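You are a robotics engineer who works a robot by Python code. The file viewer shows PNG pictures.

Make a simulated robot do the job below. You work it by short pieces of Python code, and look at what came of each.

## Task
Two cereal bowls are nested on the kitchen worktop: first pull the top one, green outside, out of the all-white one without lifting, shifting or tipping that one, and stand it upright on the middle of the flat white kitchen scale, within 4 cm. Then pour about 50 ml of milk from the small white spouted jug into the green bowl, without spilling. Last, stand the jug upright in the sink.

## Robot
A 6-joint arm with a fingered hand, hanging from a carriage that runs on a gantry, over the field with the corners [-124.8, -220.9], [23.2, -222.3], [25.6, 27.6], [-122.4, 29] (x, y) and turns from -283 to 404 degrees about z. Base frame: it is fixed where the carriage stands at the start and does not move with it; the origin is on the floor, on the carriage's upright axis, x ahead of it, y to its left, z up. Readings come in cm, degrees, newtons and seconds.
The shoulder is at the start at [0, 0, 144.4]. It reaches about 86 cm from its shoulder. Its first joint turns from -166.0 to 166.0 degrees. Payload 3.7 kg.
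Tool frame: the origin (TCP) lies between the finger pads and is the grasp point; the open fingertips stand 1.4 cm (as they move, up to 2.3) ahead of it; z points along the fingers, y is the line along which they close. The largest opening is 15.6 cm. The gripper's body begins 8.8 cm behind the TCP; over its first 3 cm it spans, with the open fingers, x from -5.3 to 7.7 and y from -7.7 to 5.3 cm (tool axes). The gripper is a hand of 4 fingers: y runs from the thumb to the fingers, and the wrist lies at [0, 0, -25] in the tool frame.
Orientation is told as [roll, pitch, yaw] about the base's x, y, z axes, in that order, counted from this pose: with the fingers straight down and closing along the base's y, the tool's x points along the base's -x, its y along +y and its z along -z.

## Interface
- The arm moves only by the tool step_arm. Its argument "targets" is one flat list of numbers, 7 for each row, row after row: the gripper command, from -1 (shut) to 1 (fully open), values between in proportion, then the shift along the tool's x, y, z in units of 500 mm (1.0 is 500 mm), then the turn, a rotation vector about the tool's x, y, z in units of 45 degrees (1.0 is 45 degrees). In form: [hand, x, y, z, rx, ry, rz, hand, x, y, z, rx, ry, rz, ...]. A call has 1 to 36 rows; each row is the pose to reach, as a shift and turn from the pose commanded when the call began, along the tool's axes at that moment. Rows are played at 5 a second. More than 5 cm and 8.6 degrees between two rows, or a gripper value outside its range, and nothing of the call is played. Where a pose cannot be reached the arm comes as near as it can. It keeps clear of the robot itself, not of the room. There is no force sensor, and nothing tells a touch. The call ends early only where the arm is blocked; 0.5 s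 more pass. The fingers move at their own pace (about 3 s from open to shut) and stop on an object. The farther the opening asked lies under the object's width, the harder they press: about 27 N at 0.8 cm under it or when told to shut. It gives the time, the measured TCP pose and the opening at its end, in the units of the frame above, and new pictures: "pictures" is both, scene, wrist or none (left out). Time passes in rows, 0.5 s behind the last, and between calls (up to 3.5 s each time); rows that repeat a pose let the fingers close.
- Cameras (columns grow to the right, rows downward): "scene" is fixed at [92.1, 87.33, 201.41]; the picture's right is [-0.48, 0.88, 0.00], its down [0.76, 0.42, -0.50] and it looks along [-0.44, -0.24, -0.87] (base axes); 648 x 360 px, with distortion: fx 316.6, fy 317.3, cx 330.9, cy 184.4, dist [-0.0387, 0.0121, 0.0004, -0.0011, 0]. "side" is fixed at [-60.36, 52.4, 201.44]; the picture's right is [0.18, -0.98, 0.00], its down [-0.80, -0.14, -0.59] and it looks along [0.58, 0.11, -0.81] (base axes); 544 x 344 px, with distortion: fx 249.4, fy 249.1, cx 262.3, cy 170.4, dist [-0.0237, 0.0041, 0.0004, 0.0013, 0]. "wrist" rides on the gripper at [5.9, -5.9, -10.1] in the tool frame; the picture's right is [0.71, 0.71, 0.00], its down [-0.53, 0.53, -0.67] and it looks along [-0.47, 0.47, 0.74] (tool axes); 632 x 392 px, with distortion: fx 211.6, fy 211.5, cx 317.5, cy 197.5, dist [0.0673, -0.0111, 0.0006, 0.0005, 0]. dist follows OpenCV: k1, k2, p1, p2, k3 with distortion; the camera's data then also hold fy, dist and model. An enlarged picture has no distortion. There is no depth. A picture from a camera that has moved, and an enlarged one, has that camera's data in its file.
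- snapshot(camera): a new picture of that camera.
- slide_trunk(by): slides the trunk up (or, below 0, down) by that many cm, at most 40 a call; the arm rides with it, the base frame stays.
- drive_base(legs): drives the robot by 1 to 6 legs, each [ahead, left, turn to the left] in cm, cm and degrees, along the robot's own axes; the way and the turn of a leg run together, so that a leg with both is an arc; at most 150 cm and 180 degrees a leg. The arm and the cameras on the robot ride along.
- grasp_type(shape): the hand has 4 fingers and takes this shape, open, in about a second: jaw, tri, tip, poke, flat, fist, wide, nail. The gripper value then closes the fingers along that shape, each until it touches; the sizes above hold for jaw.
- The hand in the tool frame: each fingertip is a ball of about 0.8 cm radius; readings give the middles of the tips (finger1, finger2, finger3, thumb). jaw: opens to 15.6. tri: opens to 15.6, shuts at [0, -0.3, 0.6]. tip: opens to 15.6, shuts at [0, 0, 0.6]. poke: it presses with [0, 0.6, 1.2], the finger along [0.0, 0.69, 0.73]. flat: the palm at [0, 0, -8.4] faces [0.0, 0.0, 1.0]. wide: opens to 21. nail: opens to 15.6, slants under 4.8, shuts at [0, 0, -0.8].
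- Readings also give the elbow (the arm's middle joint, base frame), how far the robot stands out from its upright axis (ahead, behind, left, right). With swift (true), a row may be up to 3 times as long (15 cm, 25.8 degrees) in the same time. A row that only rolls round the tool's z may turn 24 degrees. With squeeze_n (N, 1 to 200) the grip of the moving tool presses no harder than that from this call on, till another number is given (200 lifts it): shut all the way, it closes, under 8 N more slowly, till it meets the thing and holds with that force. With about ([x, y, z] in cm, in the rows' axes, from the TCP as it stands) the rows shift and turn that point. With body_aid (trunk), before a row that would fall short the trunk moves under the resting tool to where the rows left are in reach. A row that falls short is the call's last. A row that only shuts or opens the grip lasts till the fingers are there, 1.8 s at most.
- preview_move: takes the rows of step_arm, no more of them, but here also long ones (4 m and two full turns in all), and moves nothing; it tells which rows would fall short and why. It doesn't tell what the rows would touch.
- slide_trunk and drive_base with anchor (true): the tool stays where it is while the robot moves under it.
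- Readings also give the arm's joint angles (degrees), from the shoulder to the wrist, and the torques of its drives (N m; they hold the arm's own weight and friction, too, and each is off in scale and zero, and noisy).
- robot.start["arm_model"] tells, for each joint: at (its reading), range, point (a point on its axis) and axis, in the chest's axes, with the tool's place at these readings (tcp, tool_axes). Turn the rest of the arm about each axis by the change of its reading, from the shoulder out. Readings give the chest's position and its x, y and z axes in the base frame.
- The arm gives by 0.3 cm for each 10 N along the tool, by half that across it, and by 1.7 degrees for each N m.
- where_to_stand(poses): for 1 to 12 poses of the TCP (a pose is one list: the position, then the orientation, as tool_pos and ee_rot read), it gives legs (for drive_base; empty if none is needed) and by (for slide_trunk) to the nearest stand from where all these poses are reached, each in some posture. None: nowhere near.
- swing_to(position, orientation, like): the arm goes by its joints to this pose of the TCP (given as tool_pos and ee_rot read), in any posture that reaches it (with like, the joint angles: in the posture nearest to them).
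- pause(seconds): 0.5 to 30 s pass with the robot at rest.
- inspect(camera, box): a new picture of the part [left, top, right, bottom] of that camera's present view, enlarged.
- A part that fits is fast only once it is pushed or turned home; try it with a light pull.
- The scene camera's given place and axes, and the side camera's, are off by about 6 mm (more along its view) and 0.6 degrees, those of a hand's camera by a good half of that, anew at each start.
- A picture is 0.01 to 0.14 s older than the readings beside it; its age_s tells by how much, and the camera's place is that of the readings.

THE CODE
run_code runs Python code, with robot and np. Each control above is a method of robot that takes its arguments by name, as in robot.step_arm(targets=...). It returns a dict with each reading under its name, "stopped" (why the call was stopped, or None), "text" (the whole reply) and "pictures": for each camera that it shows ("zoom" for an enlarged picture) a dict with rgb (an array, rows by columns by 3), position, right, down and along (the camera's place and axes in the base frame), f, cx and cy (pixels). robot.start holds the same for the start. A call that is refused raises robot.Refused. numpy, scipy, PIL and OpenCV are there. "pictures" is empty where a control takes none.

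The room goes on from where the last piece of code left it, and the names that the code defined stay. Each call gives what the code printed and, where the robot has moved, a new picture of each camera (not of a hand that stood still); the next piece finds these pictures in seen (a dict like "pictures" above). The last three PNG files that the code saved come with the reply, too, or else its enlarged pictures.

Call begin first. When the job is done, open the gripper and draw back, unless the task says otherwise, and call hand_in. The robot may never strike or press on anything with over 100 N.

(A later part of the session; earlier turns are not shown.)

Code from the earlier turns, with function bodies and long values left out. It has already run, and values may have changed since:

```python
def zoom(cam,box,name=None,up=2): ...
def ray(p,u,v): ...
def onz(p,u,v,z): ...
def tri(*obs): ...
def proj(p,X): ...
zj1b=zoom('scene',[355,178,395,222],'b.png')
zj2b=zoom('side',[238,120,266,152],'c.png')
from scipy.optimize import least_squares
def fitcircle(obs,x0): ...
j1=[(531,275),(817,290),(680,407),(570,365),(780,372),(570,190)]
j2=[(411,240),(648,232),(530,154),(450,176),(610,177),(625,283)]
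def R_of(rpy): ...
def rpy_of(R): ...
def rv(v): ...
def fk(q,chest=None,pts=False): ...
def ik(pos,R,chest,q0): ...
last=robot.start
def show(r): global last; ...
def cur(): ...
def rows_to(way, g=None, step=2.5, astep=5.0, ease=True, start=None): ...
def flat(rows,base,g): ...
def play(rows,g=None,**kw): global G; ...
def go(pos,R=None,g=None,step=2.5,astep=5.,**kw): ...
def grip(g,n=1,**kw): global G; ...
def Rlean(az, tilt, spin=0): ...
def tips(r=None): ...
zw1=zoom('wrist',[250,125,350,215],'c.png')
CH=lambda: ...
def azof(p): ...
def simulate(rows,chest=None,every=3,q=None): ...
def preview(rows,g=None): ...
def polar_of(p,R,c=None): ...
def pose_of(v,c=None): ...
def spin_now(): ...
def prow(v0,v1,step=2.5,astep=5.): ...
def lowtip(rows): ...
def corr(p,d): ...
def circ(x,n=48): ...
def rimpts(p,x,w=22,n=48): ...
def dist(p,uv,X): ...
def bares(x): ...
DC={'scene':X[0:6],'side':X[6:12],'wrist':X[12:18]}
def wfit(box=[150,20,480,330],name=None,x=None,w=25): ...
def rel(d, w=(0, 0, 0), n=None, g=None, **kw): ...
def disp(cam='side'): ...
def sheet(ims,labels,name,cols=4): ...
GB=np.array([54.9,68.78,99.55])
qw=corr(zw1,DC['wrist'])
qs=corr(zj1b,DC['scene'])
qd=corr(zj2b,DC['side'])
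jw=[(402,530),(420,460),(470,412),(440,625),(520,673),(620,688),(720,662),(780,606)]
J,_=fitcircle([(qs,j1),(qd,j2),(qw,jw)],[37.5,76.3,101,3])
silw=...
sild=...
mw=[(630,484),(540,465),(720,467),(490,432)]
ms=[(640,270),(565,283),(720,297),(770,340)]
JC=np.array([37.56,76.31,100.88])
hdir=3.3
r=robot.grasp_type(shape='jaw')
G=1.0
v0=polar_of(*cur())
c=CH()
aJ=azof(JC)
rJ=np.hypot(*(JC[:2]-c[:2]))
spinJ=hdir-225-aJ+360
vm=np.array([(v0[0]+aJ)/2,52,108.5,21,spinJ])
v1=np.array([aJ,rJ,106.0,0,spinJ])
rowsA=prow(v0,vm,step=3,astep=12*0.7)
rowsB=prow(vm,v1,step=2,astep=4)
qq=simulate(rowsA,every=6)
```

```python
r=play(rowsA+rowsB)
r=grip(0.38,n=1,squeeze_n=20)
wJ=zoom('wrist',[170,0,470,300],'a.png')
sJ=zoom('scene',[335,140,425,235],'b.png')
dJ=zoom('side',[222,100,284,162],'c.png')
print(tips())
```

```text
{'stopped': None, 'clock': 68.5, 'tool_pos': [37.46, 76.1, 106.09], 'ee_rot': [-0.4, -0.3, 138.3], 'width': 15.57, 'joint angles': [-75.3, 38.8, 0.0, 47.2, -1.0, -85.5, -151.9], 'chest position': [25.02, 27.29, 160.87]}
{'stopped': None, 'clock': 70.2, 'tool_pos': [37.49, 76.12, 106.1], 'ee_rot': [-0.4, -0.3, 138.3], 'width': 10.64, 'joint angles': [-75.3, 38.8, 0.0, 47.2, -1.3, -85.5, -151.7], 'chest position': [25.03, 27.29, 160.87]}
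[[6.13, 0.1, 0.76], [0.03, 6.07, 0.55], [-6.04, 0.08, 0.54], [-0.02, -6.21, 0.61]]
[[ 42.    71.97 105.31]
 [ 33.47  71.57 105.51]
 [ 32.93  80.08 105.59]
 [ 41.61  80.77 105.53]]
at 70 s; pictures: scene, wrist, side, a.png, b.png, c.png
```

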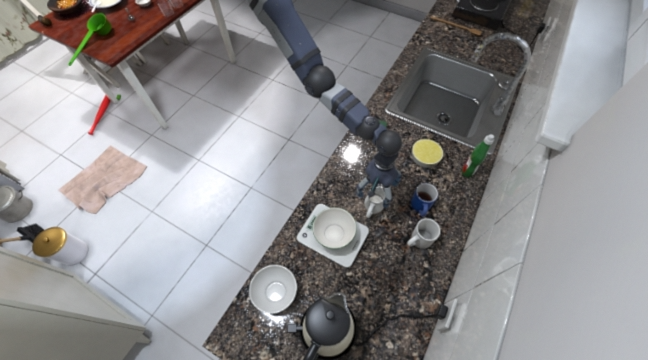

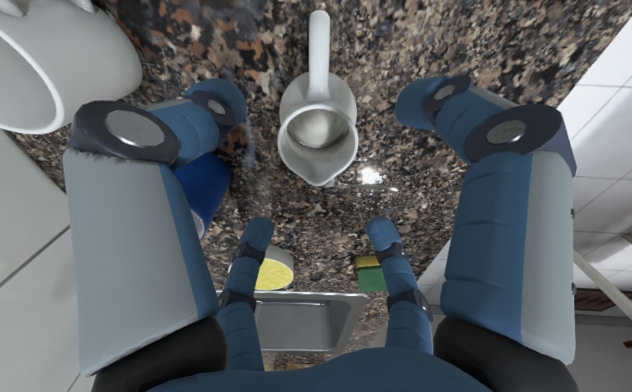

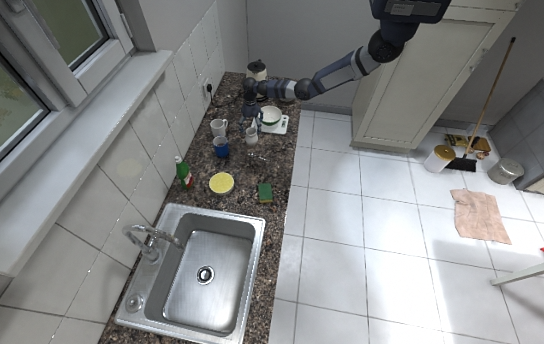

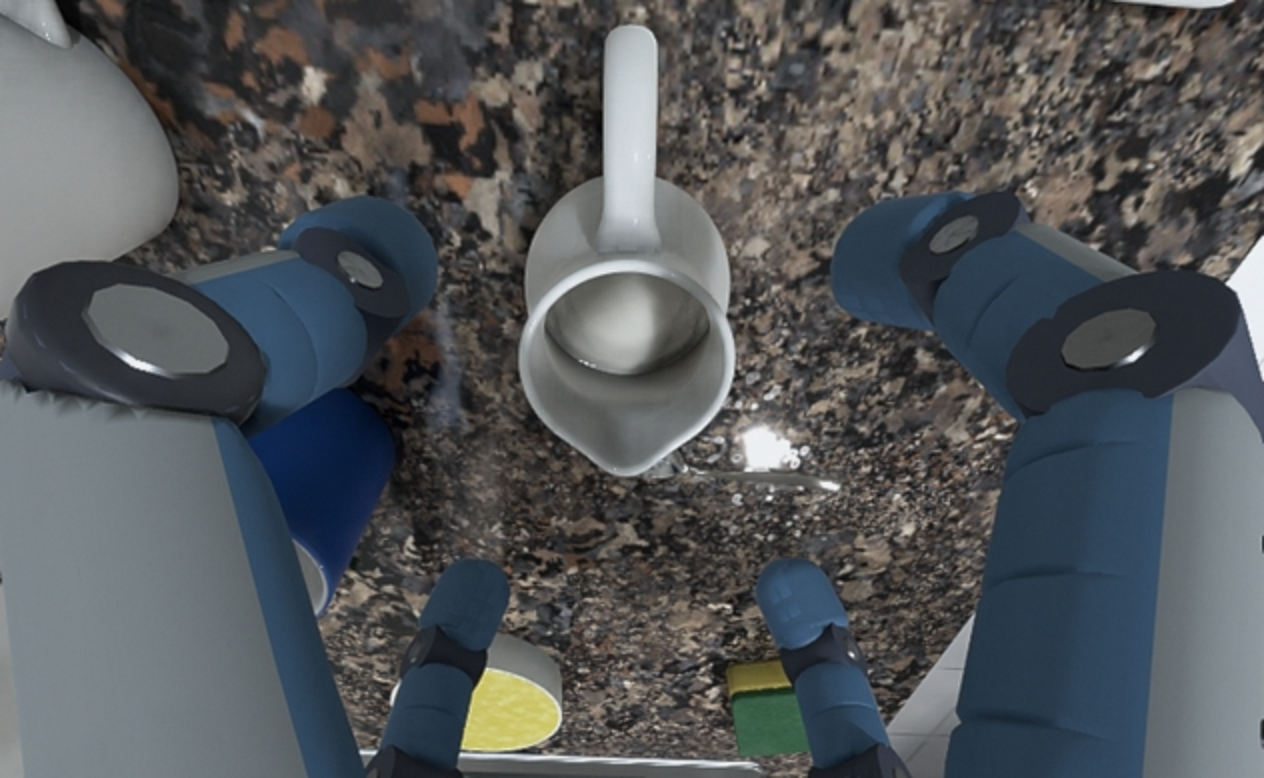

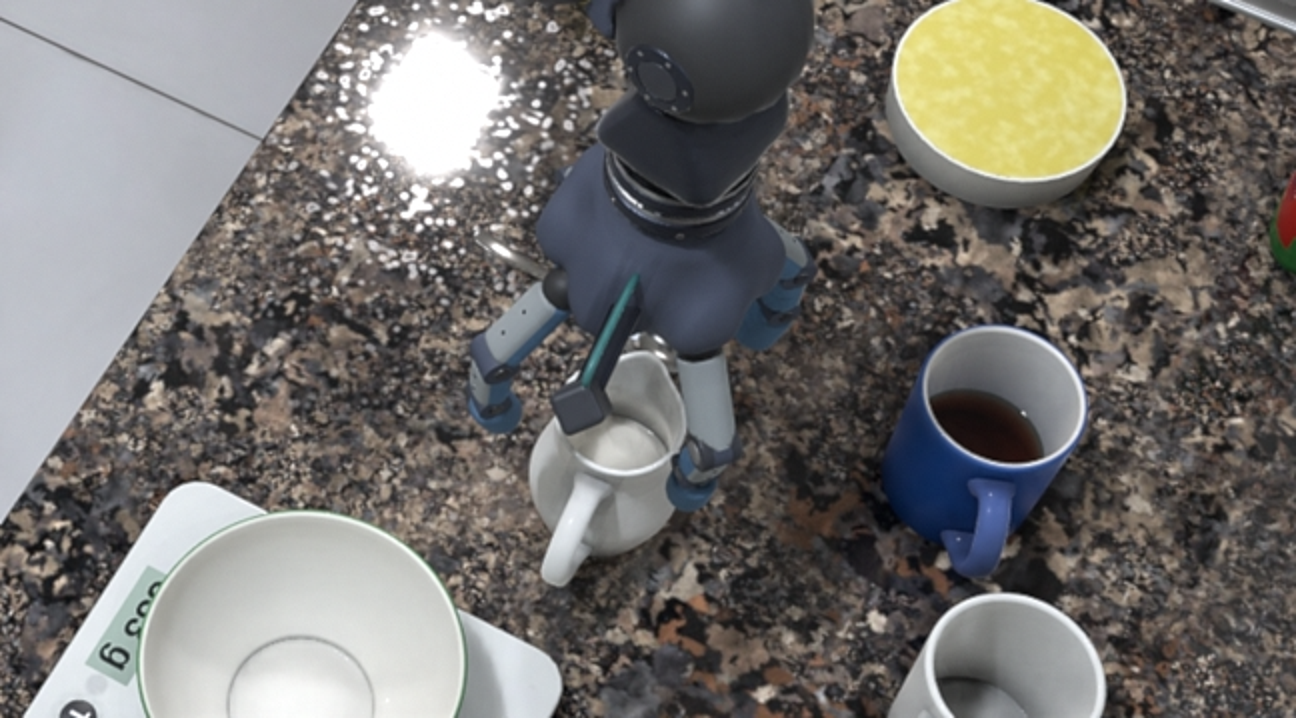

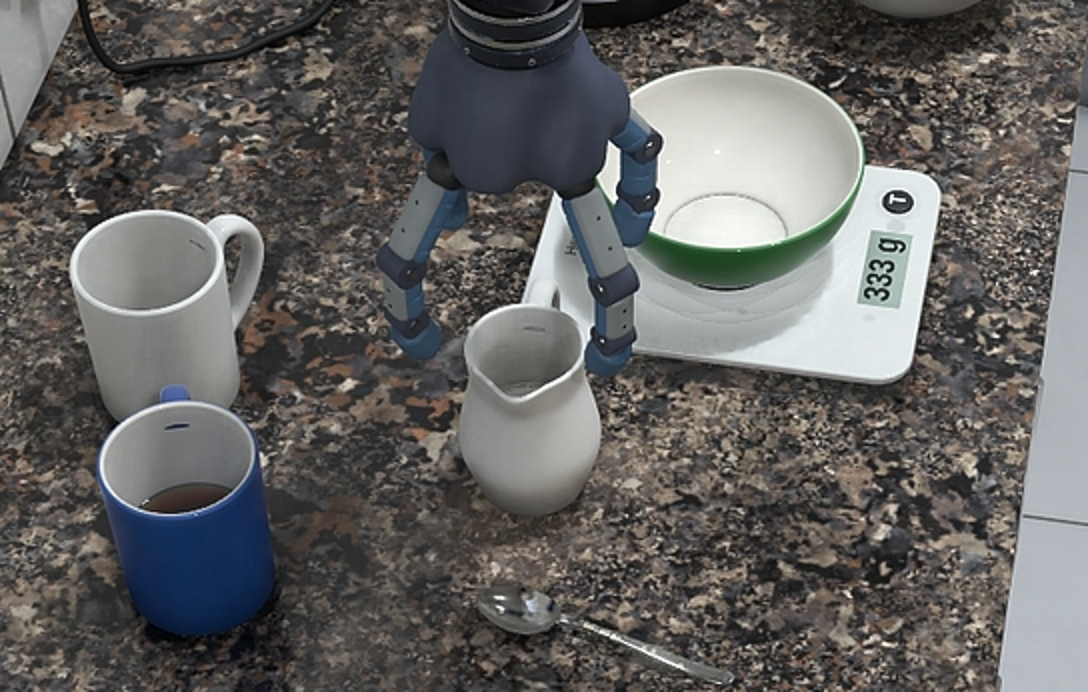

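```python
qj=corr(wJ,DC['wrist'])
jr=[(519,360),(736,360),(628,257),(560,280),(700,283),(527,320),(728,320)]
P=np.array([onz(qj,u,v,100.85) for u,v in jr])
f=least_squares(lambda y:np.r_[np.hypot(P[:,0]-y[0],P[:,1]-y[1])-y[2],(y[2]-3.08)*.5],[37.5,76.3,3.08]);print(f.x,f.fun)
print('spout',onz(qj,627,475,100.88),'handle',onz(qj,631,25,97.5))
Jc=(f.x[:2]+JC[:2])/2
RJ=R_of([0,0,138.3])
r=go([Jc[0],Jc[1],101.5],RJ,step=1.2)
r=robot.slide_trunk(by=-4);show(r)
r=go([Jc[0],Jc[1],95.15],RJ,step=0.8)
print(tips())
wJ=zoom('wrist',[150,0,490,392],'a.png')
dJ=zoom('side',[222,100,284,162],'c.png')
```

```text
[37.6  76.51  3.13] [ 0.01  0.01  0.01 -0.02  0.    0.   -0.    0.03]
spout [ 33.7   76.29 100.88] handle [45.17 76.9  97.5 ]
{'stopped': None, 'clock': 71.6, 'tool_pos': [37.48, 76.49, 102.3], 'ee_rot': [0.5, 0.0, 138.2], 'width': 10.64, 'joint angles': [-75.6, 52.4, 0.0, 9.9, -0.3, -62.6, -152.4], 'chest position': [25.02, 27.29, 160.88]}
{'stopped': None, 'clock': 72.6, 'tool_pos': [37.63, 76.37, 98.3], 'ee_rot': [0.5, 0.0, 138.2], 'width': 10.64, 'joint angles': [-75.5, 53.1, 0.0, 8.4, -0.2, -61.8, -152.5], 'chest position': [24.8, 27.32, 156.67]}
{'stopped': None, 'clock': 73.7, 'tool_pos': [37.51, 76.34, 98.23], 'ee_rot': [0.5, 0.0, 138.2], 'width': 10.64, 'joint angles': [-75.5, 48.9, 0.0, 17.6, -0.2, -66.8, -152.5], 'chest position': [24.95, 27.32, 156.57]}
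[[42.01 72.17 97.47]
 [33.41 71.8  97.69]
 [32.84 80.51 97.62]
 [41.63 80.98 97.57]]
at 74 s; pictures: scene, wrist, side, a.png, c.png
```

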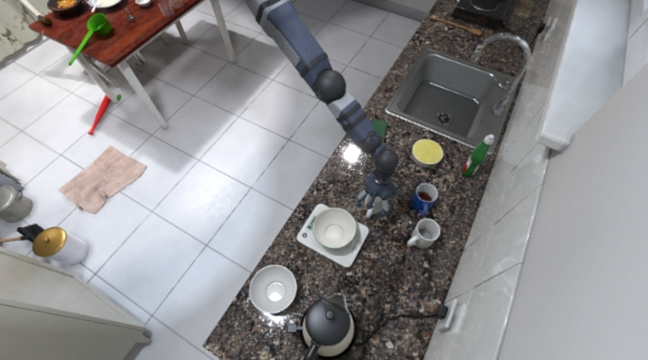

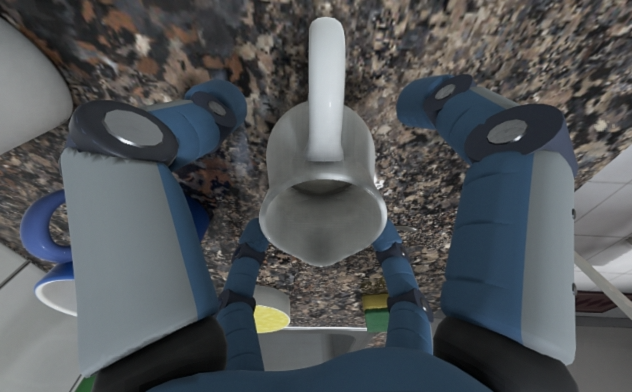

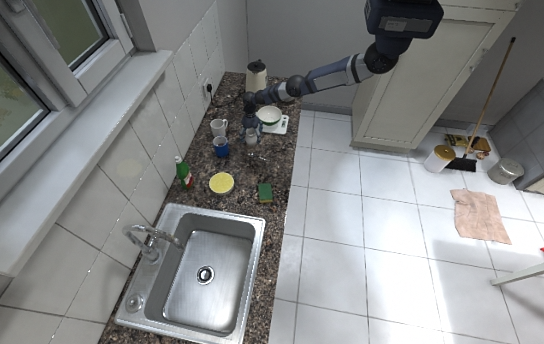

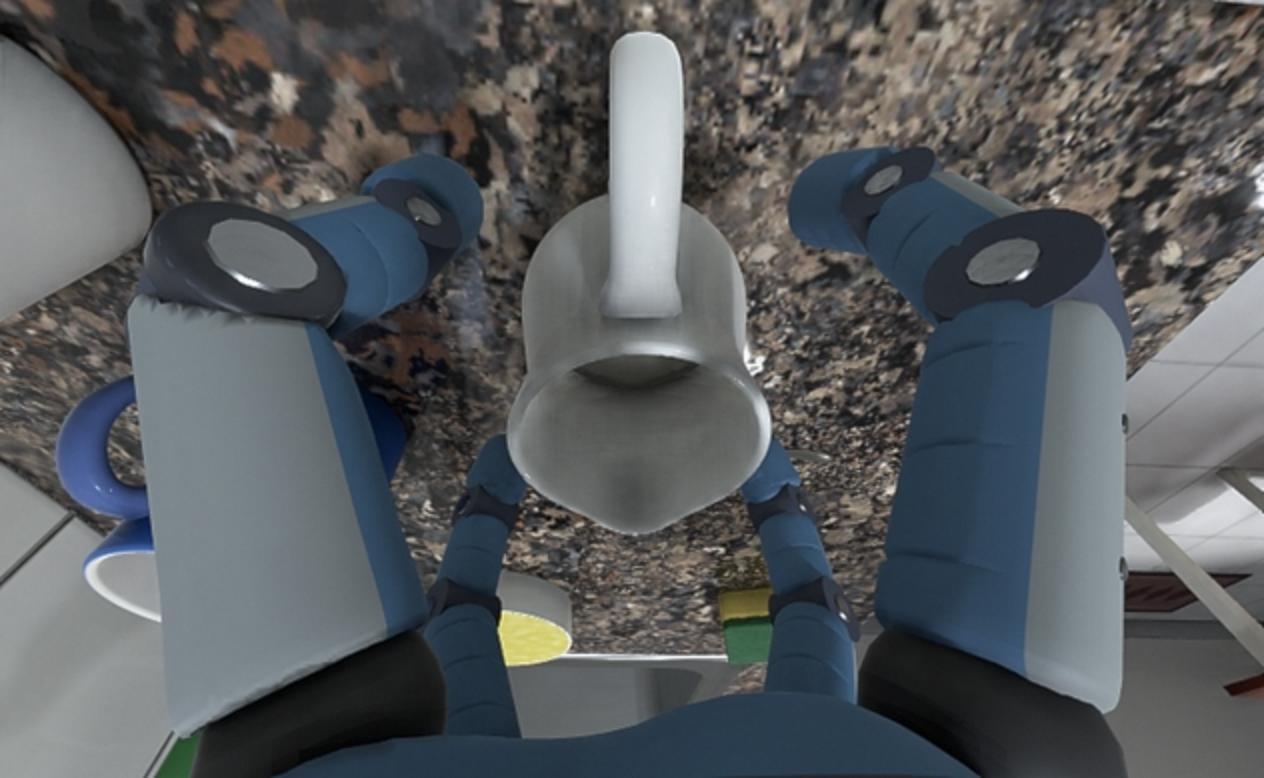

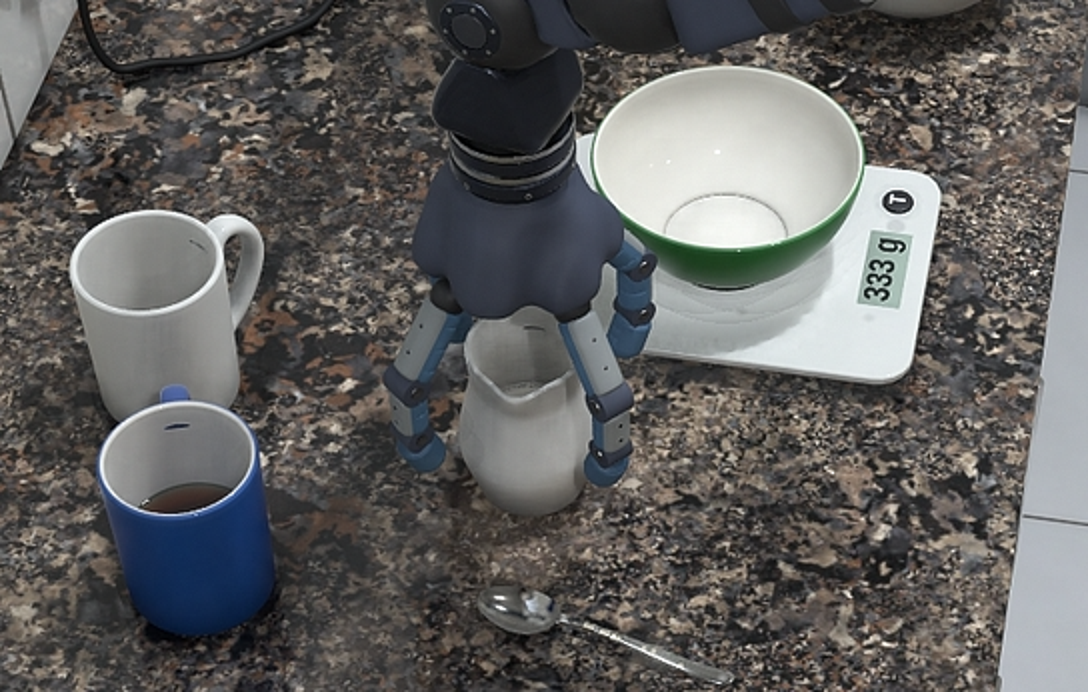

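```python
print(last['text'])
r=robot.slide_trunk(by=-6,anchor=True);show(r)
r=go([Jc[0],Jc[1],96.5],RJ,step=0.6)
r=go([Jc[0],Jc[1],95.15],RJ,step=0.6)
print(tips())
wJ=zoom('wrist',[150,0,490,392],'a.png')
dJ=zoom('side',[222,100,284,162],'c.png')
```

```text
clock: 73.7
tool_pos: [37.51, 76.34, 98.23]
ee_rot: [0.5, 0.0, 138.2]
width: 10.64
shape: jaw
fingertips: [[6.13, 0.1, 0.76], [-0.03, 6.11, 0.59], [-6.26, 0.0, 0.61], [-0.02, -6.21, 0.61]]
joint angles: [-75.5, 48.9, 0.0, 17.6, -0.2, -66.8, -152.5]
joint torques: [0.27, 22.82, 0.05, 4.82, 0.05, -0.16, -0.13]
elbow: [31.63, 54.5, 137.17]
out of reach, approached as far as the arm can: row 2 (row 2: the arm is stretched; short by 0.6 cm and 0.0 degrees)
joints allow a turn about the tool's z of: [320.0, -20.0]
trunk travel left (down, up): [-63.3, 4.6]
robot x, y, heading: [24.95, 27.35, 0.1]
stands out: [26.7, 9.4, 56.2, 9.4]
chest position: [24.95, 27.32, 156.57]
chest axes: [[1.0, 0.0, 0.0], [0.0, 1.0, 0.0], [0.0, 0.0, 1.0]]
{'stopped': None, 'clock': 76.0, 'tool_pos': [37.58, 76.29, 98.32], 'ee_rot': [0.2, 0.0, 138.2], 'width': 10.64, 'joint angles': [-77.6, 39.7, 0.0, 50.4, 14.2, -90.3, -164.8], 'chest position': [24.79, 27.3, 150.54]}
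{'stopped': None, 'clock': 77.4, 'tool_pos': [37.61, 76.55, 96.26], 'ee_rot': [0.2, 0.0, 138.2], 'width': 10.64, 'joint angles': [-75.4, 40.5, 0.0, 44.5, -1.0, -85.3, -151.9], 'chest position': [24.78, 27.3, 150.54]}
{'stopped': None, 'clock': 78.4, 'tool_pos': [37.55, 76.39, 95.16], 'ee_rot': [-0.3, 0.1, 138.8], 'width': 10.64, 'joint angles': [-76.0, 40.4, 0.0, 42.4, 2.2, -82.6, -154.9], 'chest position': [24.79, 27.3, 150.54]}
[[42.1  72.28 94.41]
 [33.51 71.81 94.54]
 [32.84 80.52 94.54]
 [41.63 81.08 94.58]]
at 78 s; pictures: scene, wrist, side, a.png, c.png
```

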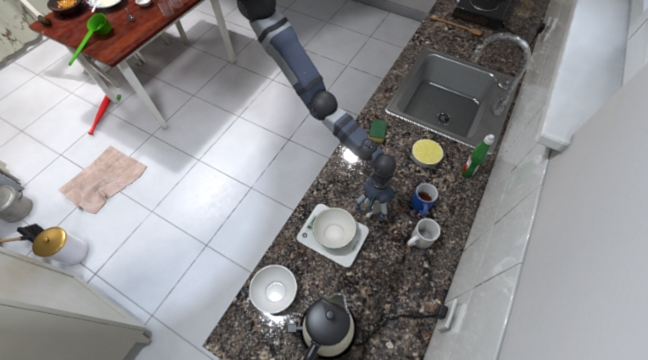

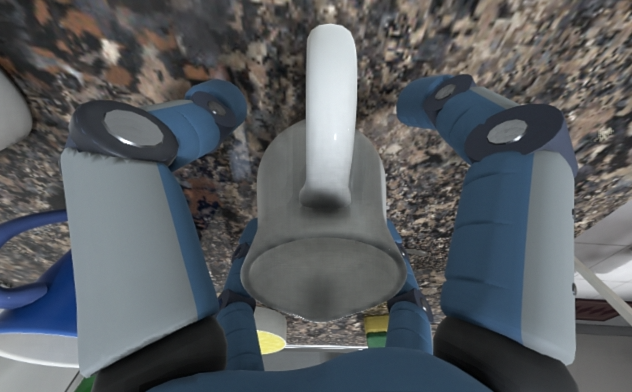

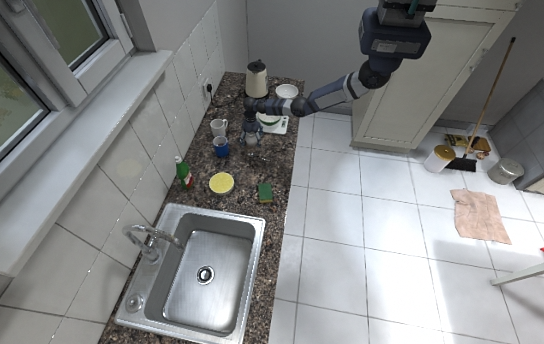

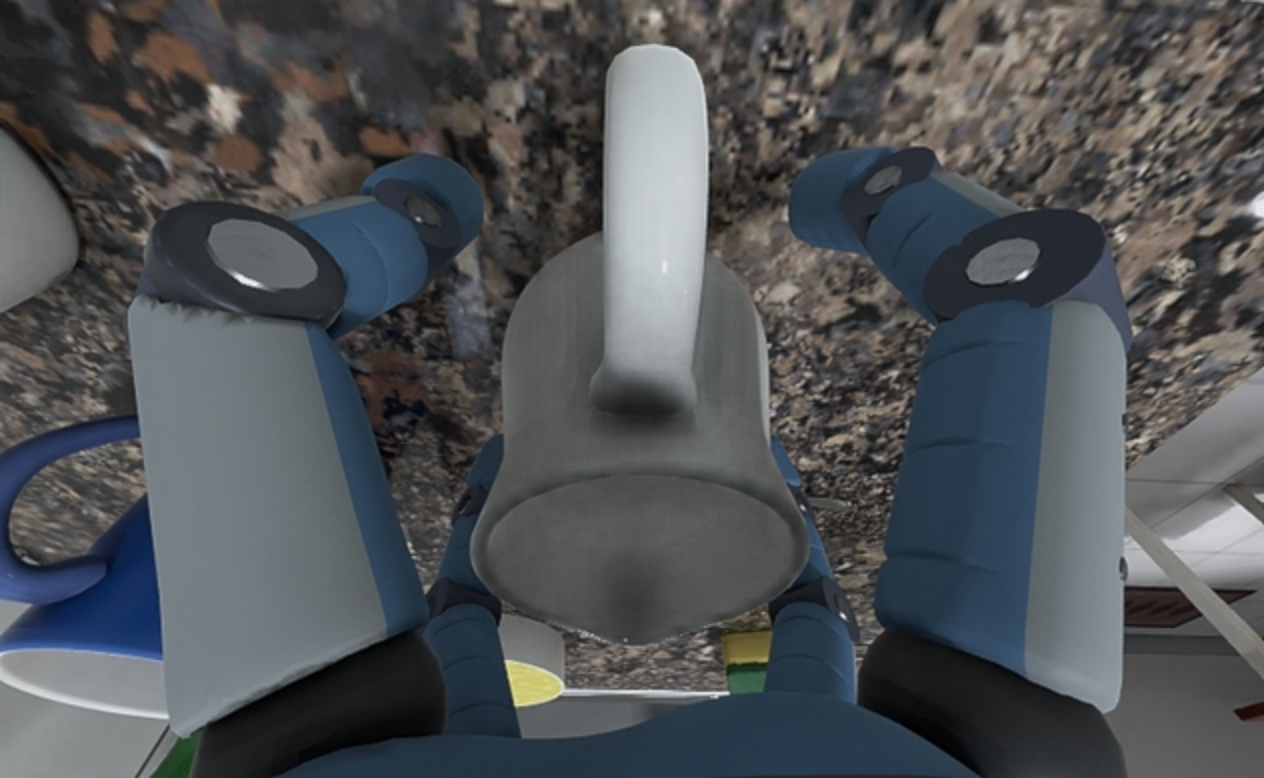

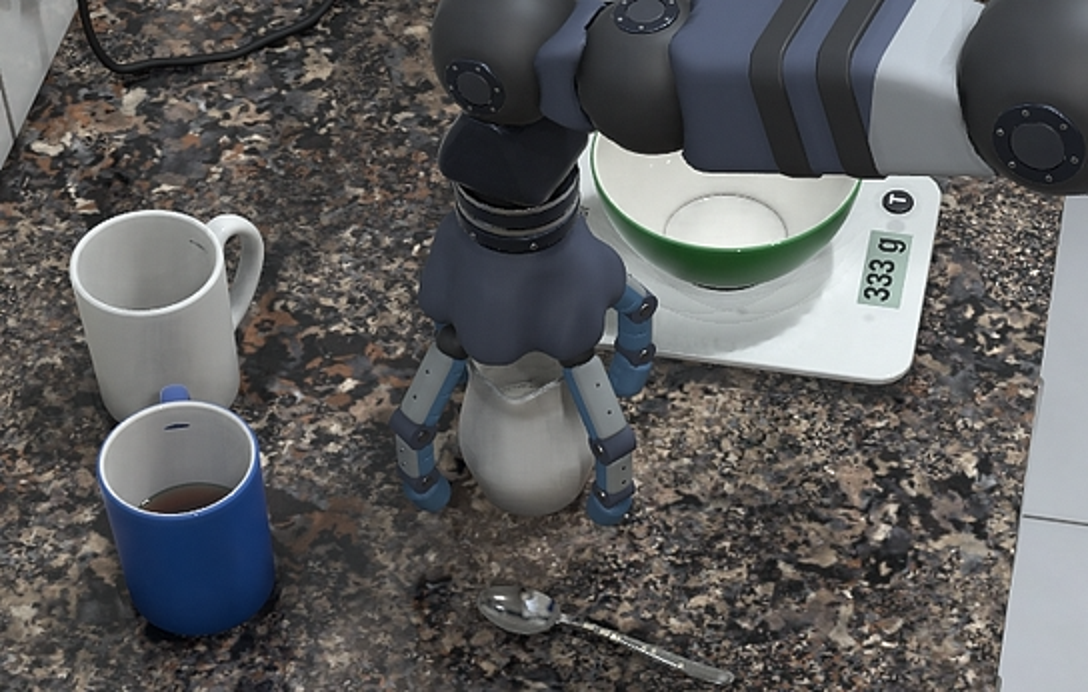

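```python
r=rel([0.03,0.0,0.33],w=(0,0,-1.2),n=3)
r=grip(0.05,n=2,squeeze_n=8)
r=grip(-0.4,n=4,squeeze_n=26)
print(tips())
wJ=zoom('wrist',[150,0,490,392],'a.png')
dJ=zoom('side',[238,120,266,152],'c.png')
```

```text
{'stopped': None, 'clock': 79.1, 'tool_pos': [37.48, 76.38, 95.6], 'ee_rot': [-0.2, 0.3, 137.4], 'width': 10.64, 'joint angles': [-76.0, 40.1, 0.0, 43.8, 2.6, -83.7, -154.0], 'chest position': [24.79, 27.3, 150.54]}
{'stopped': None, 'clock': 80.6, 'tool_pos': [37.48, 76.37, 95.6], 'ee_rot': [-0.2, 0.3, 137.3], 'width': 8.15, 'joint angles': [-76.0, 40.1, 0.0, 43.8, 2.6, -83.8, -153.9], 'chest position': [24.79, 27.3, 150.54]}
[[5.0, 0.01, 0.63], [-0.03, 4.83, 0.59], [-4.77, -0.03, 0.61], [0.02, -4.79, 0.66]]
{'stopped': None, 'clock': 82.1, 'tool_pos': [37.5, 76.37, 95.6], 'ee_rot': [-0.1, 0.3, 137.3], 'width': 6.95, 'joint angles': [-76.0, 40.2, 0.0, 43.7, 2.3, -83.7, -153.7], 'chest position': [24.79, 27.3, 150.54]}
[[4.11, -0.06, 0.6], [0.07, 4.17, 0.56], [-4.3, -0.01, 0.6], [-0.03, -4.21, 0.47]]
[[40.56 73.63 95.02]
 [34.73 73.26 95.03]
 [34.35 79.29 94.98]
 [40.34 79.48 95.14]]
at 82 s; pictures: scene, wrist, side, a.png, c.png
```

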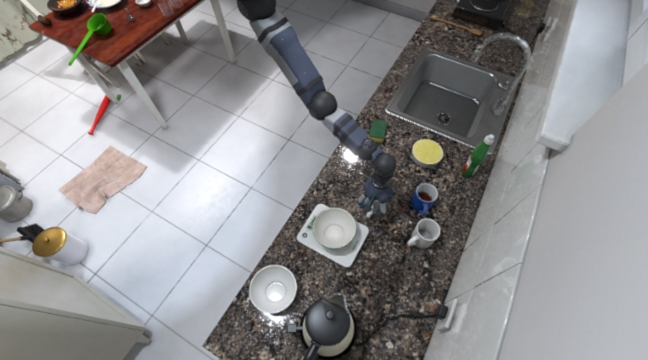

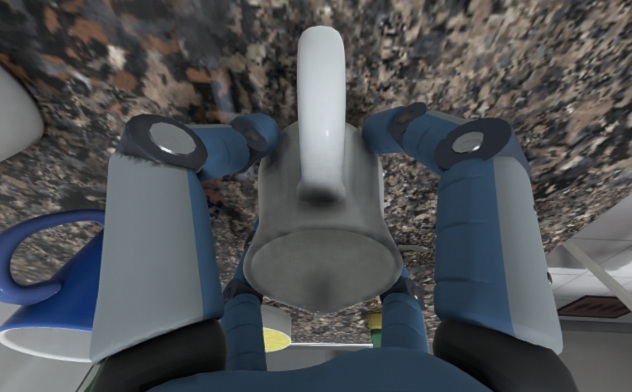

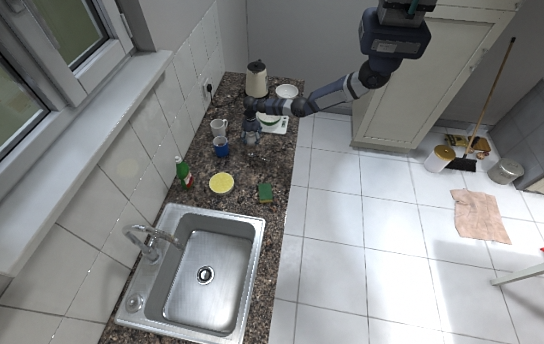

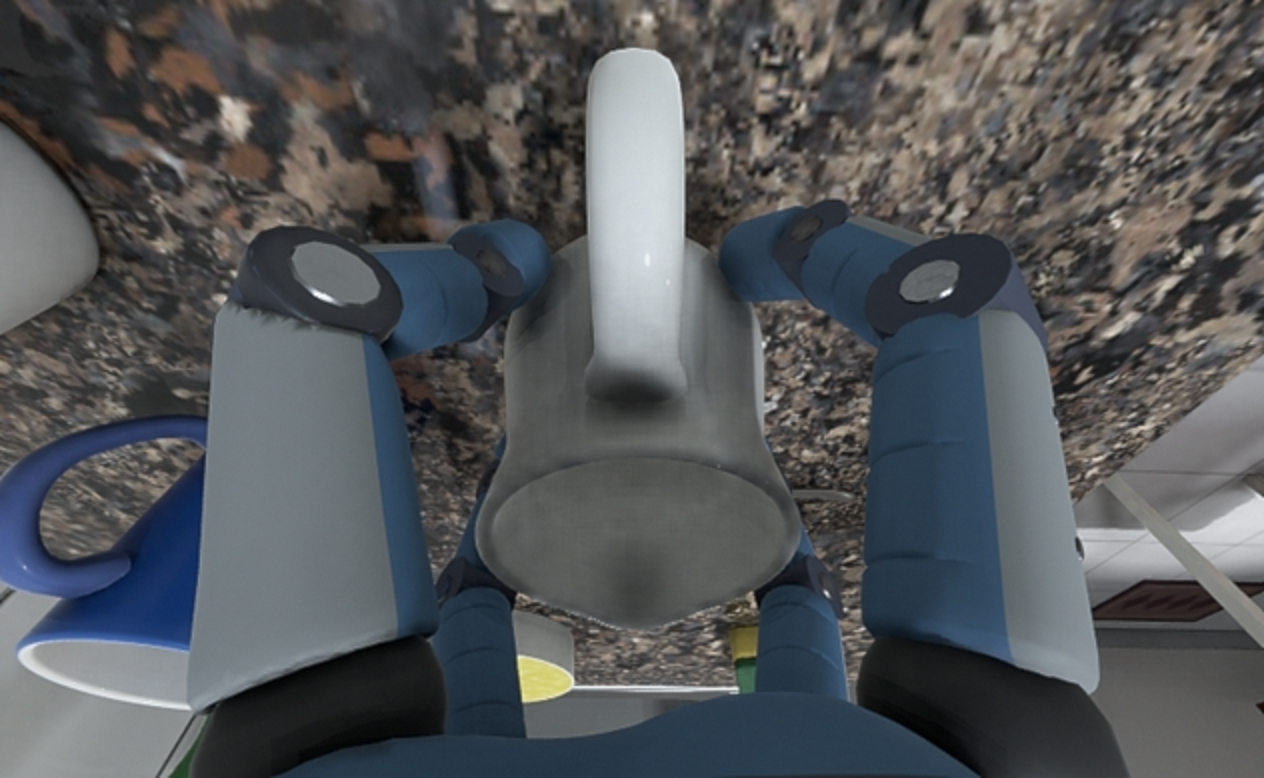

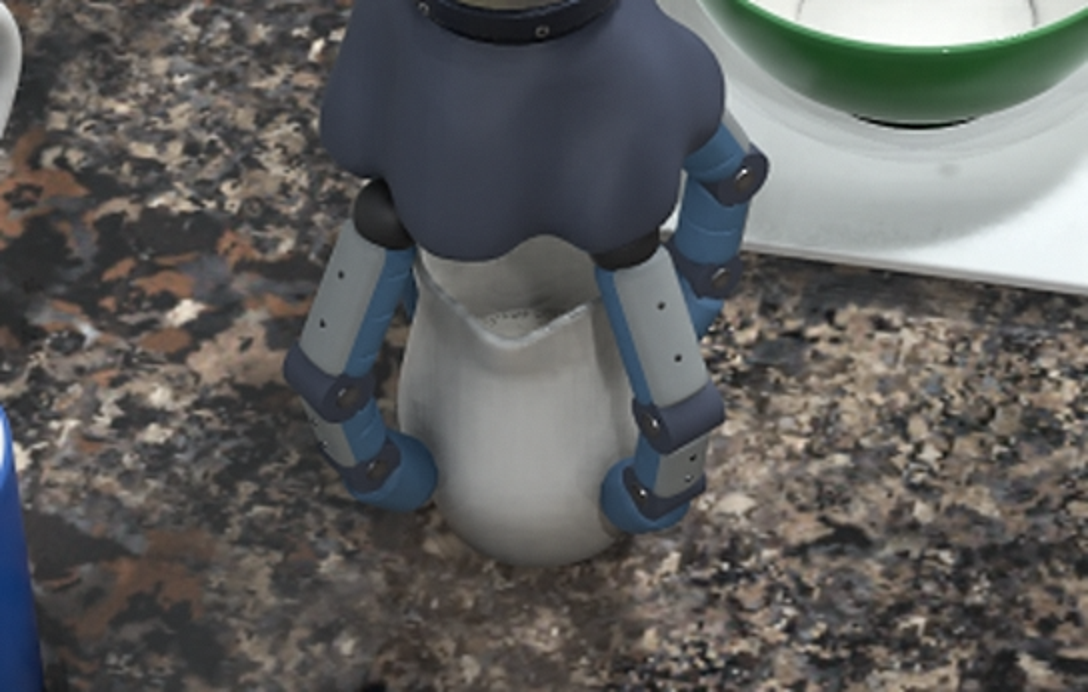

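```python
pG,RG=cur();wJg=wJ
r=rel([0,0,1.5],n=5)
r=robot.slide_trunk(by=10);show(r);print(r['fingertips'])
wJ=zoom('wrist',[150,0,490,392],'a.png')
# volume model (z from jug base)
zz=np.array([0.45,0.8,1.55,2.3,3.05,3.8,4.55,5.3,6.05,6.8,7.55,8.3,9.05,9.83]);ro=np.array([2.92,3.05,3.32,3.55,3.69,3.73,3.68,3.54,3.33,3.12,2.95,2.88,2.95,3.08]);ri=ro-0.32
g=np.mgrid[-4:4:0.08,-4:4:0.08,0.45:9.83:0.08];ins=np.hypot(g[0],g[1])<np.interp(g[2],zz,ri);Xs,Zs=g[0][ins],g[2][ins];dv=0.08**3
print('V now',[(h,round((Zs<h).sum()*dv)) for h in (3.5,3.75,4.0)])
for th in range(60,96,3):
    t=np.radians(th);hgt=lambda x,z:-x*np.sin(t)+z*np.cos(t)
    lipA=hgt(3.6,9.83);lipB=max(hgt(2.76,9.83),0*hgt(2.56,8.3)-99);lipC=max(lipA,hgt(2.75,7.8))
    print(th,[round((hgt(Xs,Zs)<l).sum()*dv) for l in (lipA,lipB,lipC)])
```

```text
{'stopped': None, 'clock': 83.7, 'tool_pos': [37.57, 76.28, 97.04], 'ee_rot': [-0.1, 0.3, 137.3], 'width': 6.94, 'joint angles': [-76.6, 39.1, 0.0, 49.0, 6.6, -88.0, -157.4], 'chest position': [24.78, 27.29, 150.54]}
{'stopped': None, 'clock': 85.4, 'tool_pos': [37.58, 76.23, 107.09], 'ee_rot': [-0.1, 0.2, 137.3], 'width': 6.95, 'joint angles': [-76.5, 39.2, 0.0, 48.8, 5.9, -87.8, -156.8], 'chest position': [24.93, 27.21, 160.55]}
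[[4.11, -0.06, 0.6], [0.06, 4.07, 0.65], [-4.3, -0.01, 0.6], [-0.03, -4.21, 0.47]]
V now [(3.5, 94), (3.75, 103), (4.0, 111)]
60 [100, 136, 100]
63 [83, 120, 83]
66 [68, 104, 68]
69 [53, 88, 56]
72 [40, 73, 47]
75 [28, 59, 38]
78 [18, 45, 30]
81 [9, 33, 23]
84 [3, 22, 16]
87 [0, 13, 11]
90 [0, 6, 6]
93 [0, 2, 3]
at 85 s; pictures: scene, wrist, side, a.png
```

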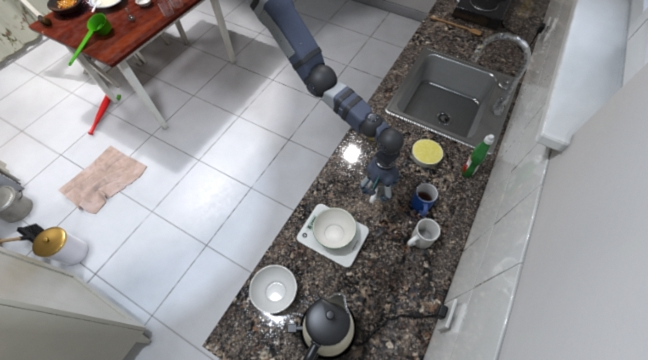

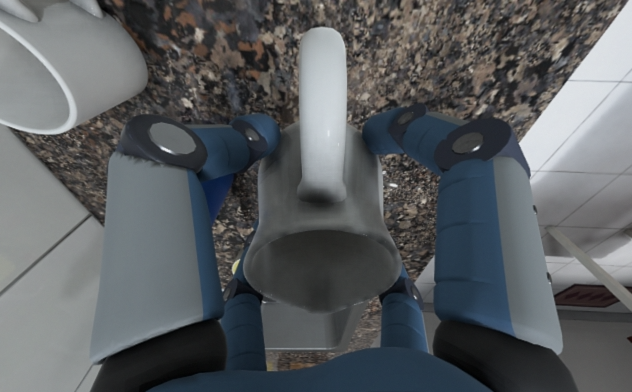

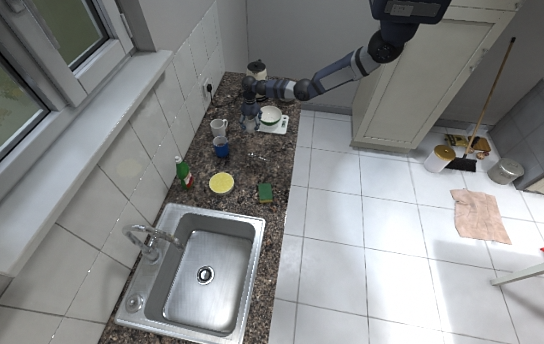

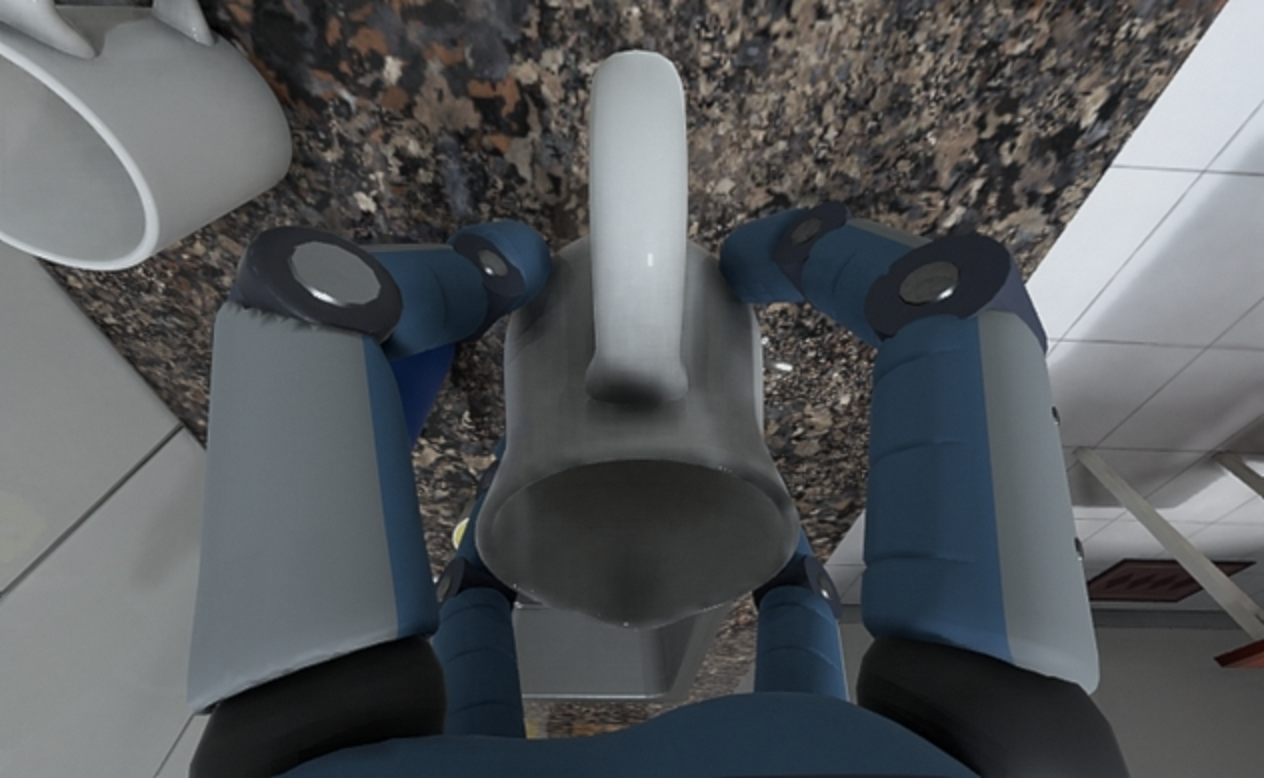

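```python
sp=np.array([-1,1,0])/np.sqrt(2);LIP=3.85*sp+[0,0,-5.3]
# sphere model of jug and hand (tool frame)
SPH=[]
for z,rr in zip(np.r_[0,zz],np.r_[2.78,ro]):
    for a in np.linspace(0,2*np.pi,24,endpoint=False): SPH.append([rr*np.cos(a),rr*np.sin(a),4.55-z,0])
for d in [(1,0),(0,1),(-1,0),(0,-1)]:
    ch=np.array([[4.2,.6],[5.7,-0.7],[6.4,-3.5],[4.4,-8.3]])
    for i in range(3):
        for s in np.linspace(0,1,5):
            r_,z=ch[i]+(ch[i+1]-ch[i])*s;SPH.append([d[0]*r_,d[1]*r_,z,1.15])
for z,rr in [(-8.6,5.3),(-11,5.3),(-13.5,4.6),(-17,3.6)]:
    for a in np.linspace(0,2*np.pi,24,endpoint=False): SPH.append([rr*np.cos(a),rr*np.sin(a),z,0])
SPH=np.array(SPH)
def clear(p,R):
    W=p+SPH[:,:3]@R.T;rr=np.hypot(*(W[:,:2]-GB[:2]).T)
    prof=np.array([[7.27,99.45],[7.15,98.5],[6.8,97],[6,95.5],[4.8,94.3],[3.3,93.6],[0,93.5]])
    pr=np.vstack([np.linspace(prof[i],prof[i+1],6) for i in range(6)])
    d=np.hypot(rr[:,None]-pr[:,0],W[:,2:3]-pr[:,1]).min(1)-SPH[:,3]-0.2
    return d.min()
def pourpose(th,al,zl,off=0.5):
    R=Rlean(al,th,135);a=np.array([np.cos(np.radians(al)),np.sin(np.radians(al)),0])
    L=np.r_[GB[:2],zl]+off*a
    return L-R@LIP,R
for th in [0,20,30,40,50,55,60,65,70,75,80,85]:
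    zs=np.arange(115,100,-0.1);cl=np.array([clear(*pourpose(th,80,z)) for z in zs]);k=np.argmax(cl<1.0);print(th,zs[k-1].round(1),end=' | ')
print()
def segdist(a,b,c,d):
    S=np.linspace(0,1,60)[:,None];return np.linalg.norm((a+(b-a)*S)[:,None]-(c+(d-c)*np.linspace(0,1,200)[:,None])[None],axis=2).min()
camS=np.array([-60.36,52.4,201.44])
for h in (152,156,160.5):
  for al in (65,75,85):
    for th,zl in ((30,108),(55,105),(75,103)):
        p,R=pourpose(th,al,zl);ch=np.array([24.93,27.25,h]);q,e=ik(p,R,ch,[-50,20,0,70,0,-40,135]);_,_,P=fk(q,ch,True)
        segs=[(P[1],P[3],6),(P[3],P[4],5),(P[4],P[5],4.3),(P[5],p-15*R[:,2],4),(p-13*R[:,2],p-9*R[:,2],5.3)]
        D=[min(segdist(a,b,np.array([x,y,92.9]),np.array([x,y,92.9])+(camS-[x,y,92.9])*.6)-rr for a,b,rr in segs) for x,y in [(52.5,60.6),(56,60.6),(52.5,59),(56,59)]]
        print(h,al,th,q,e,np.round(min(D),1))
```

```text
0 110.5 | 20 108.9 | 30 108.4 | 40 107.5 | 50 105.7 | 55 105.0 | 60 104.2 | 65 103.7 | 70 103.4 | 75 103.0 | 80 102.7 | 85 102.3 | 
152 65 30 [-48.   29.    0.   75.4 -30.6 -73.3 149.7] 0.0 12.6
152 65 55 [-46.6  14.1   0.   82.6 -20.1 -41.3 137.8] 0.0 8.5
152 65 75 [-44.4   8.8   0.   73.  -20.   -7.4 132.1] 0.0 4.4
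152 75 30 [-44.7  32.    0.   70.8 -47.8 -70.1 154.1] 0.0 12.7
152 75 55 [-40.7  17.1   0.   78.3 -36.7 -39.4 138.9] 0.0 8.8
152 75 75 [-36.9  12.9   0.   66.9 -36.9  -6.9 128.7] 0.0 4.9
152 85 30 [-42.6  35.2   0.   65.3 -58.7 -66.7 153.1] 0.0 12.6
152 85 55 [-36.3  21.7   0.   71.2 -50.3 -36.9 137.7] 0.0 9.1
152 85 75 [-31.4  19.5   0.   56.  -51.5  -6.2 123.3] 0.0 5.5
156 65 30 [-49.7  27.6   0.   68.8 -19.  -66.2 139.2] 0.0 12.8
156 65 55 [-47.1  14.6   0.   73.  -17.4 -32.8 134.1] 0.0 8.5
156 65 75 [-44.5  11.8   0.   59.5 -19.8   2.5 128.6] 0.0 4.4
156 75 30 [-46.4  29.8   0.   65.3 -33.5 -64.3 140.6] 0.0 12.7
156 75 55 [-41.4  17.6   0.   68.5 -32.2 -31.7 132.4] 0.0 8.8
156 75 75 [-36.9  16.7   0.   51.2 -36.6   2.6 121.6] 0.0 4.9
156 85 30 [-44.   32.6   0.   60.2 -44.5 -62.1 139. ] 0.0 12.6
156 85 55 [-37.   22.2   0.   60.8 -44.8 -30.2 129. ] 0.0 9.1
156 85 75 [-31.4  26.4   0.   32.4 -51.2   4.3 110.3] 0.0 5.5
160.5 65 30 [-50.7  28.3   0.   57.8 -12.8 -56.2 133.3] 0.0 12.8
160.5 65 55 [-47.4  17.1   0.   59.3 -15.4 -21.9 130.6] 0.0 8.5
160.5 65 75 [-44.2  19.7   0.   35.  -21.1  18.1 122.5] 0.0 4.4
160.5 75 30 [-47.8  30.    0.   54.8 -23.7 -55.3 130.8] 0.0 12.7
160.5 75 55 [-42.   20.3   0.   53.8 -28.6 -21.3 125.8] 0.0 8.8
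160.5 75 75 [-36.9  28.9   0.   16.4 -38.8  20.2 107.7] 0.6 4.9
160.5 85 30 [-45.4  32.6   0.   49.9 -32.8 -53.9 126.9] 0.0 12.6
160.5 85 55 [-37.6  25.8   0.   43.7 -39.9 -20.  119.1] 0.0 9.1
160.5 85 75 [-32.9  30.6   0.   16.2 -48.6  11.7 102. ] 2.22 5.5
at 85 s; pictures: none, as the robot has not moved
```

```python
p,R=cur();print(last['joint angles'])
tot=135-last['joint angles'][6]-last['joint angles'][4]
n=50
rows=[(p,R@rv([0,0,tot*(lambda s:s-np.sin(2*np.pi*s)/(2*np.pi)*0.4)(i/n)])) for i in range(1,n+1)]
print(tot);simulate(rows,every=10)
pv=robot.preview_move(targets=flat(rows[:20],cur(),G));print(pv['text'])
```

```text
[-76.5, 39.2, 0.0, 48.8, 5.9, -87.8, -156.8]
285.90000000000003
0 [ 37.6  76.2 107.1] [ -76.6   39.4    0.    48.7    6.5  -88.  -153.8] 0.0
10 [ 37.6  76.2 107.1] [ -76.6   39.4    0.    48.7    6.5  -88.  -112.2] 0.0
20 [ 37.6  76.2 107.1] [-76.6  39.4   0.   48.6   6.5 -88.  -45.9] 0.0
30 [ 37.6  76.2 107.1] [-76.6  39.4   0.   48.6   6.5 -88.   32.5] 0.0
40 [ 37.6  76.2 107.1] [-76.6  39.4   0.   48.7   6.5 -88.   93.7] 0.0
49 [ 37.6  76.2 107.1] [-76.6  39.4   0.   48.7   6.5 -88.  128.6] 0.0
every row is in reach
fingertips at the last pose, as now bent (base frame): [[34.2, 74.0, 106.4], [35.3, 79.8, 106.4], [41.2, 78.7, 106.4], [39.9, 72.8, 106.5]]
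at 85 s; pictures: scene, wrist, side
```

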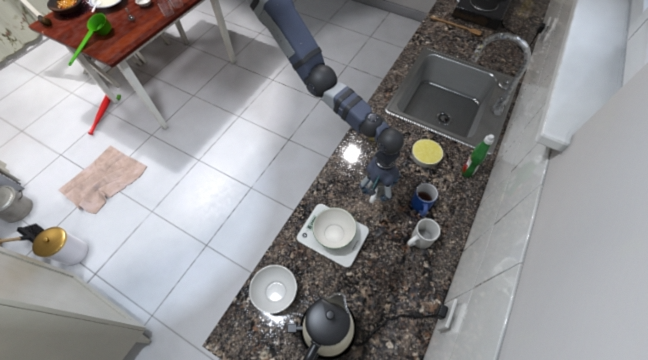

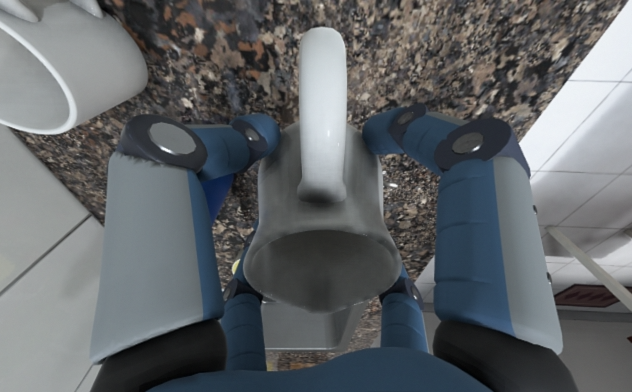

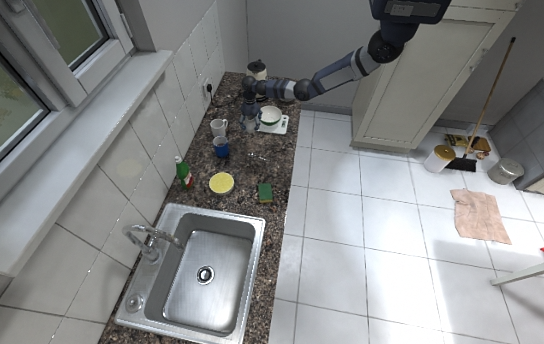

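```python
for half in range(2):
    n=28
    t=[]
    for i in range(1,n+1):
        s=i/n;s=s*s*(3-2*s);t+=[G,0,0,0,0,0,tot/2*s/45]
    r=robot.step_arm(targets=[float(x) for x in t]);show(r)
v0=polar_of(*cur());print(v0)
al=azof(GB);print(al)
p1,R1=pourpose(30,al,109.6);v1=polar_of(p1,R1);print(v1)
rows=prow(v0,v1,step=1.4,astep=2.5)
simulate(rows,every=3);print(len(rows),min(clear(*x) for x in rows));preview(rows)
```

```text
{'stopped': None, 'clock': 91.3, 'tool_pos': [37.57, 76.28, 107.01], 'ee_rot': [0.2, -0.4, -5.4], 'width': 6.94, 'joint angles': [-77.1, 39.1, 0.0, 49.0, 10.5, -87.8, -17.9], 'chest position': [24.93, 27.2, 160.55]}
{'stopped': None, 'clock': 97.1, 'tool_pos': [37.56, 76.3, 106.99], 'ee_rot': [0.0, 0.6, -148.6], 'width': 6.93, 'joint angles': [-77.1, 38.9, 0.0, 49.3, 10.0, -87.9, 125.6], 'chest position': [24.93, 27.2, 160.55]}
[ 75.57  50.7  106.99   0.43 135.83]
54.2167202483914
[ 54.22  57.74 106.94  30.   135.  ]
0 [ 37.7  76.3 107. ] [-75.5  38.9   0.   49.4   0.1 -87.7 134.1] 0.0
3 [ 39.2  76.4 107. ] [-73.9  37.7   0.   51.6   0.  -86.5 134.2] 0.0
6 [ 42.1  76.6 107. ] [-70.8  35.6   0.   55.1   0.  -83.7 134.3] 0.0
9 [ 45.9  76.5 107. ] [-67.   33.2   0.   58.6   0.  -79.5 134.5] 0.0
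12 [ 50.  76. 107.] [-62.8  30.9   0.   61.3   0.  -74.1 134.7] 0.0
15 [ 53.9  75.3 106.9] [-58.9  29.1   0.   62.7   0.  -68.3 134.8] 0.0
18 [ 57.   74.6 106.9] [-55.9  27.8   0.   63.1   0.  -63.3 134.9] 0.0
21 [ 58.6  74.1 106.9] [-54.3  27.3   0.   63.1   0.  -60.5 135. ] 0.0
22 [ 58.7  74.  106.9] [-54.2  27.2   0.   63.1   0.  -60.3 135. ] 0.0
23 2.0785252920705513
every row is in reach
fingertips at the last pose, as now bent (base frame): [[62.7, 74.6, 107.8], [59.8, 70.5, 104.9], [55.0, 73.9, 104.9], [58.0, 78.1, 107.9]]
at 97 s; pictures: scene, wrist, side
```

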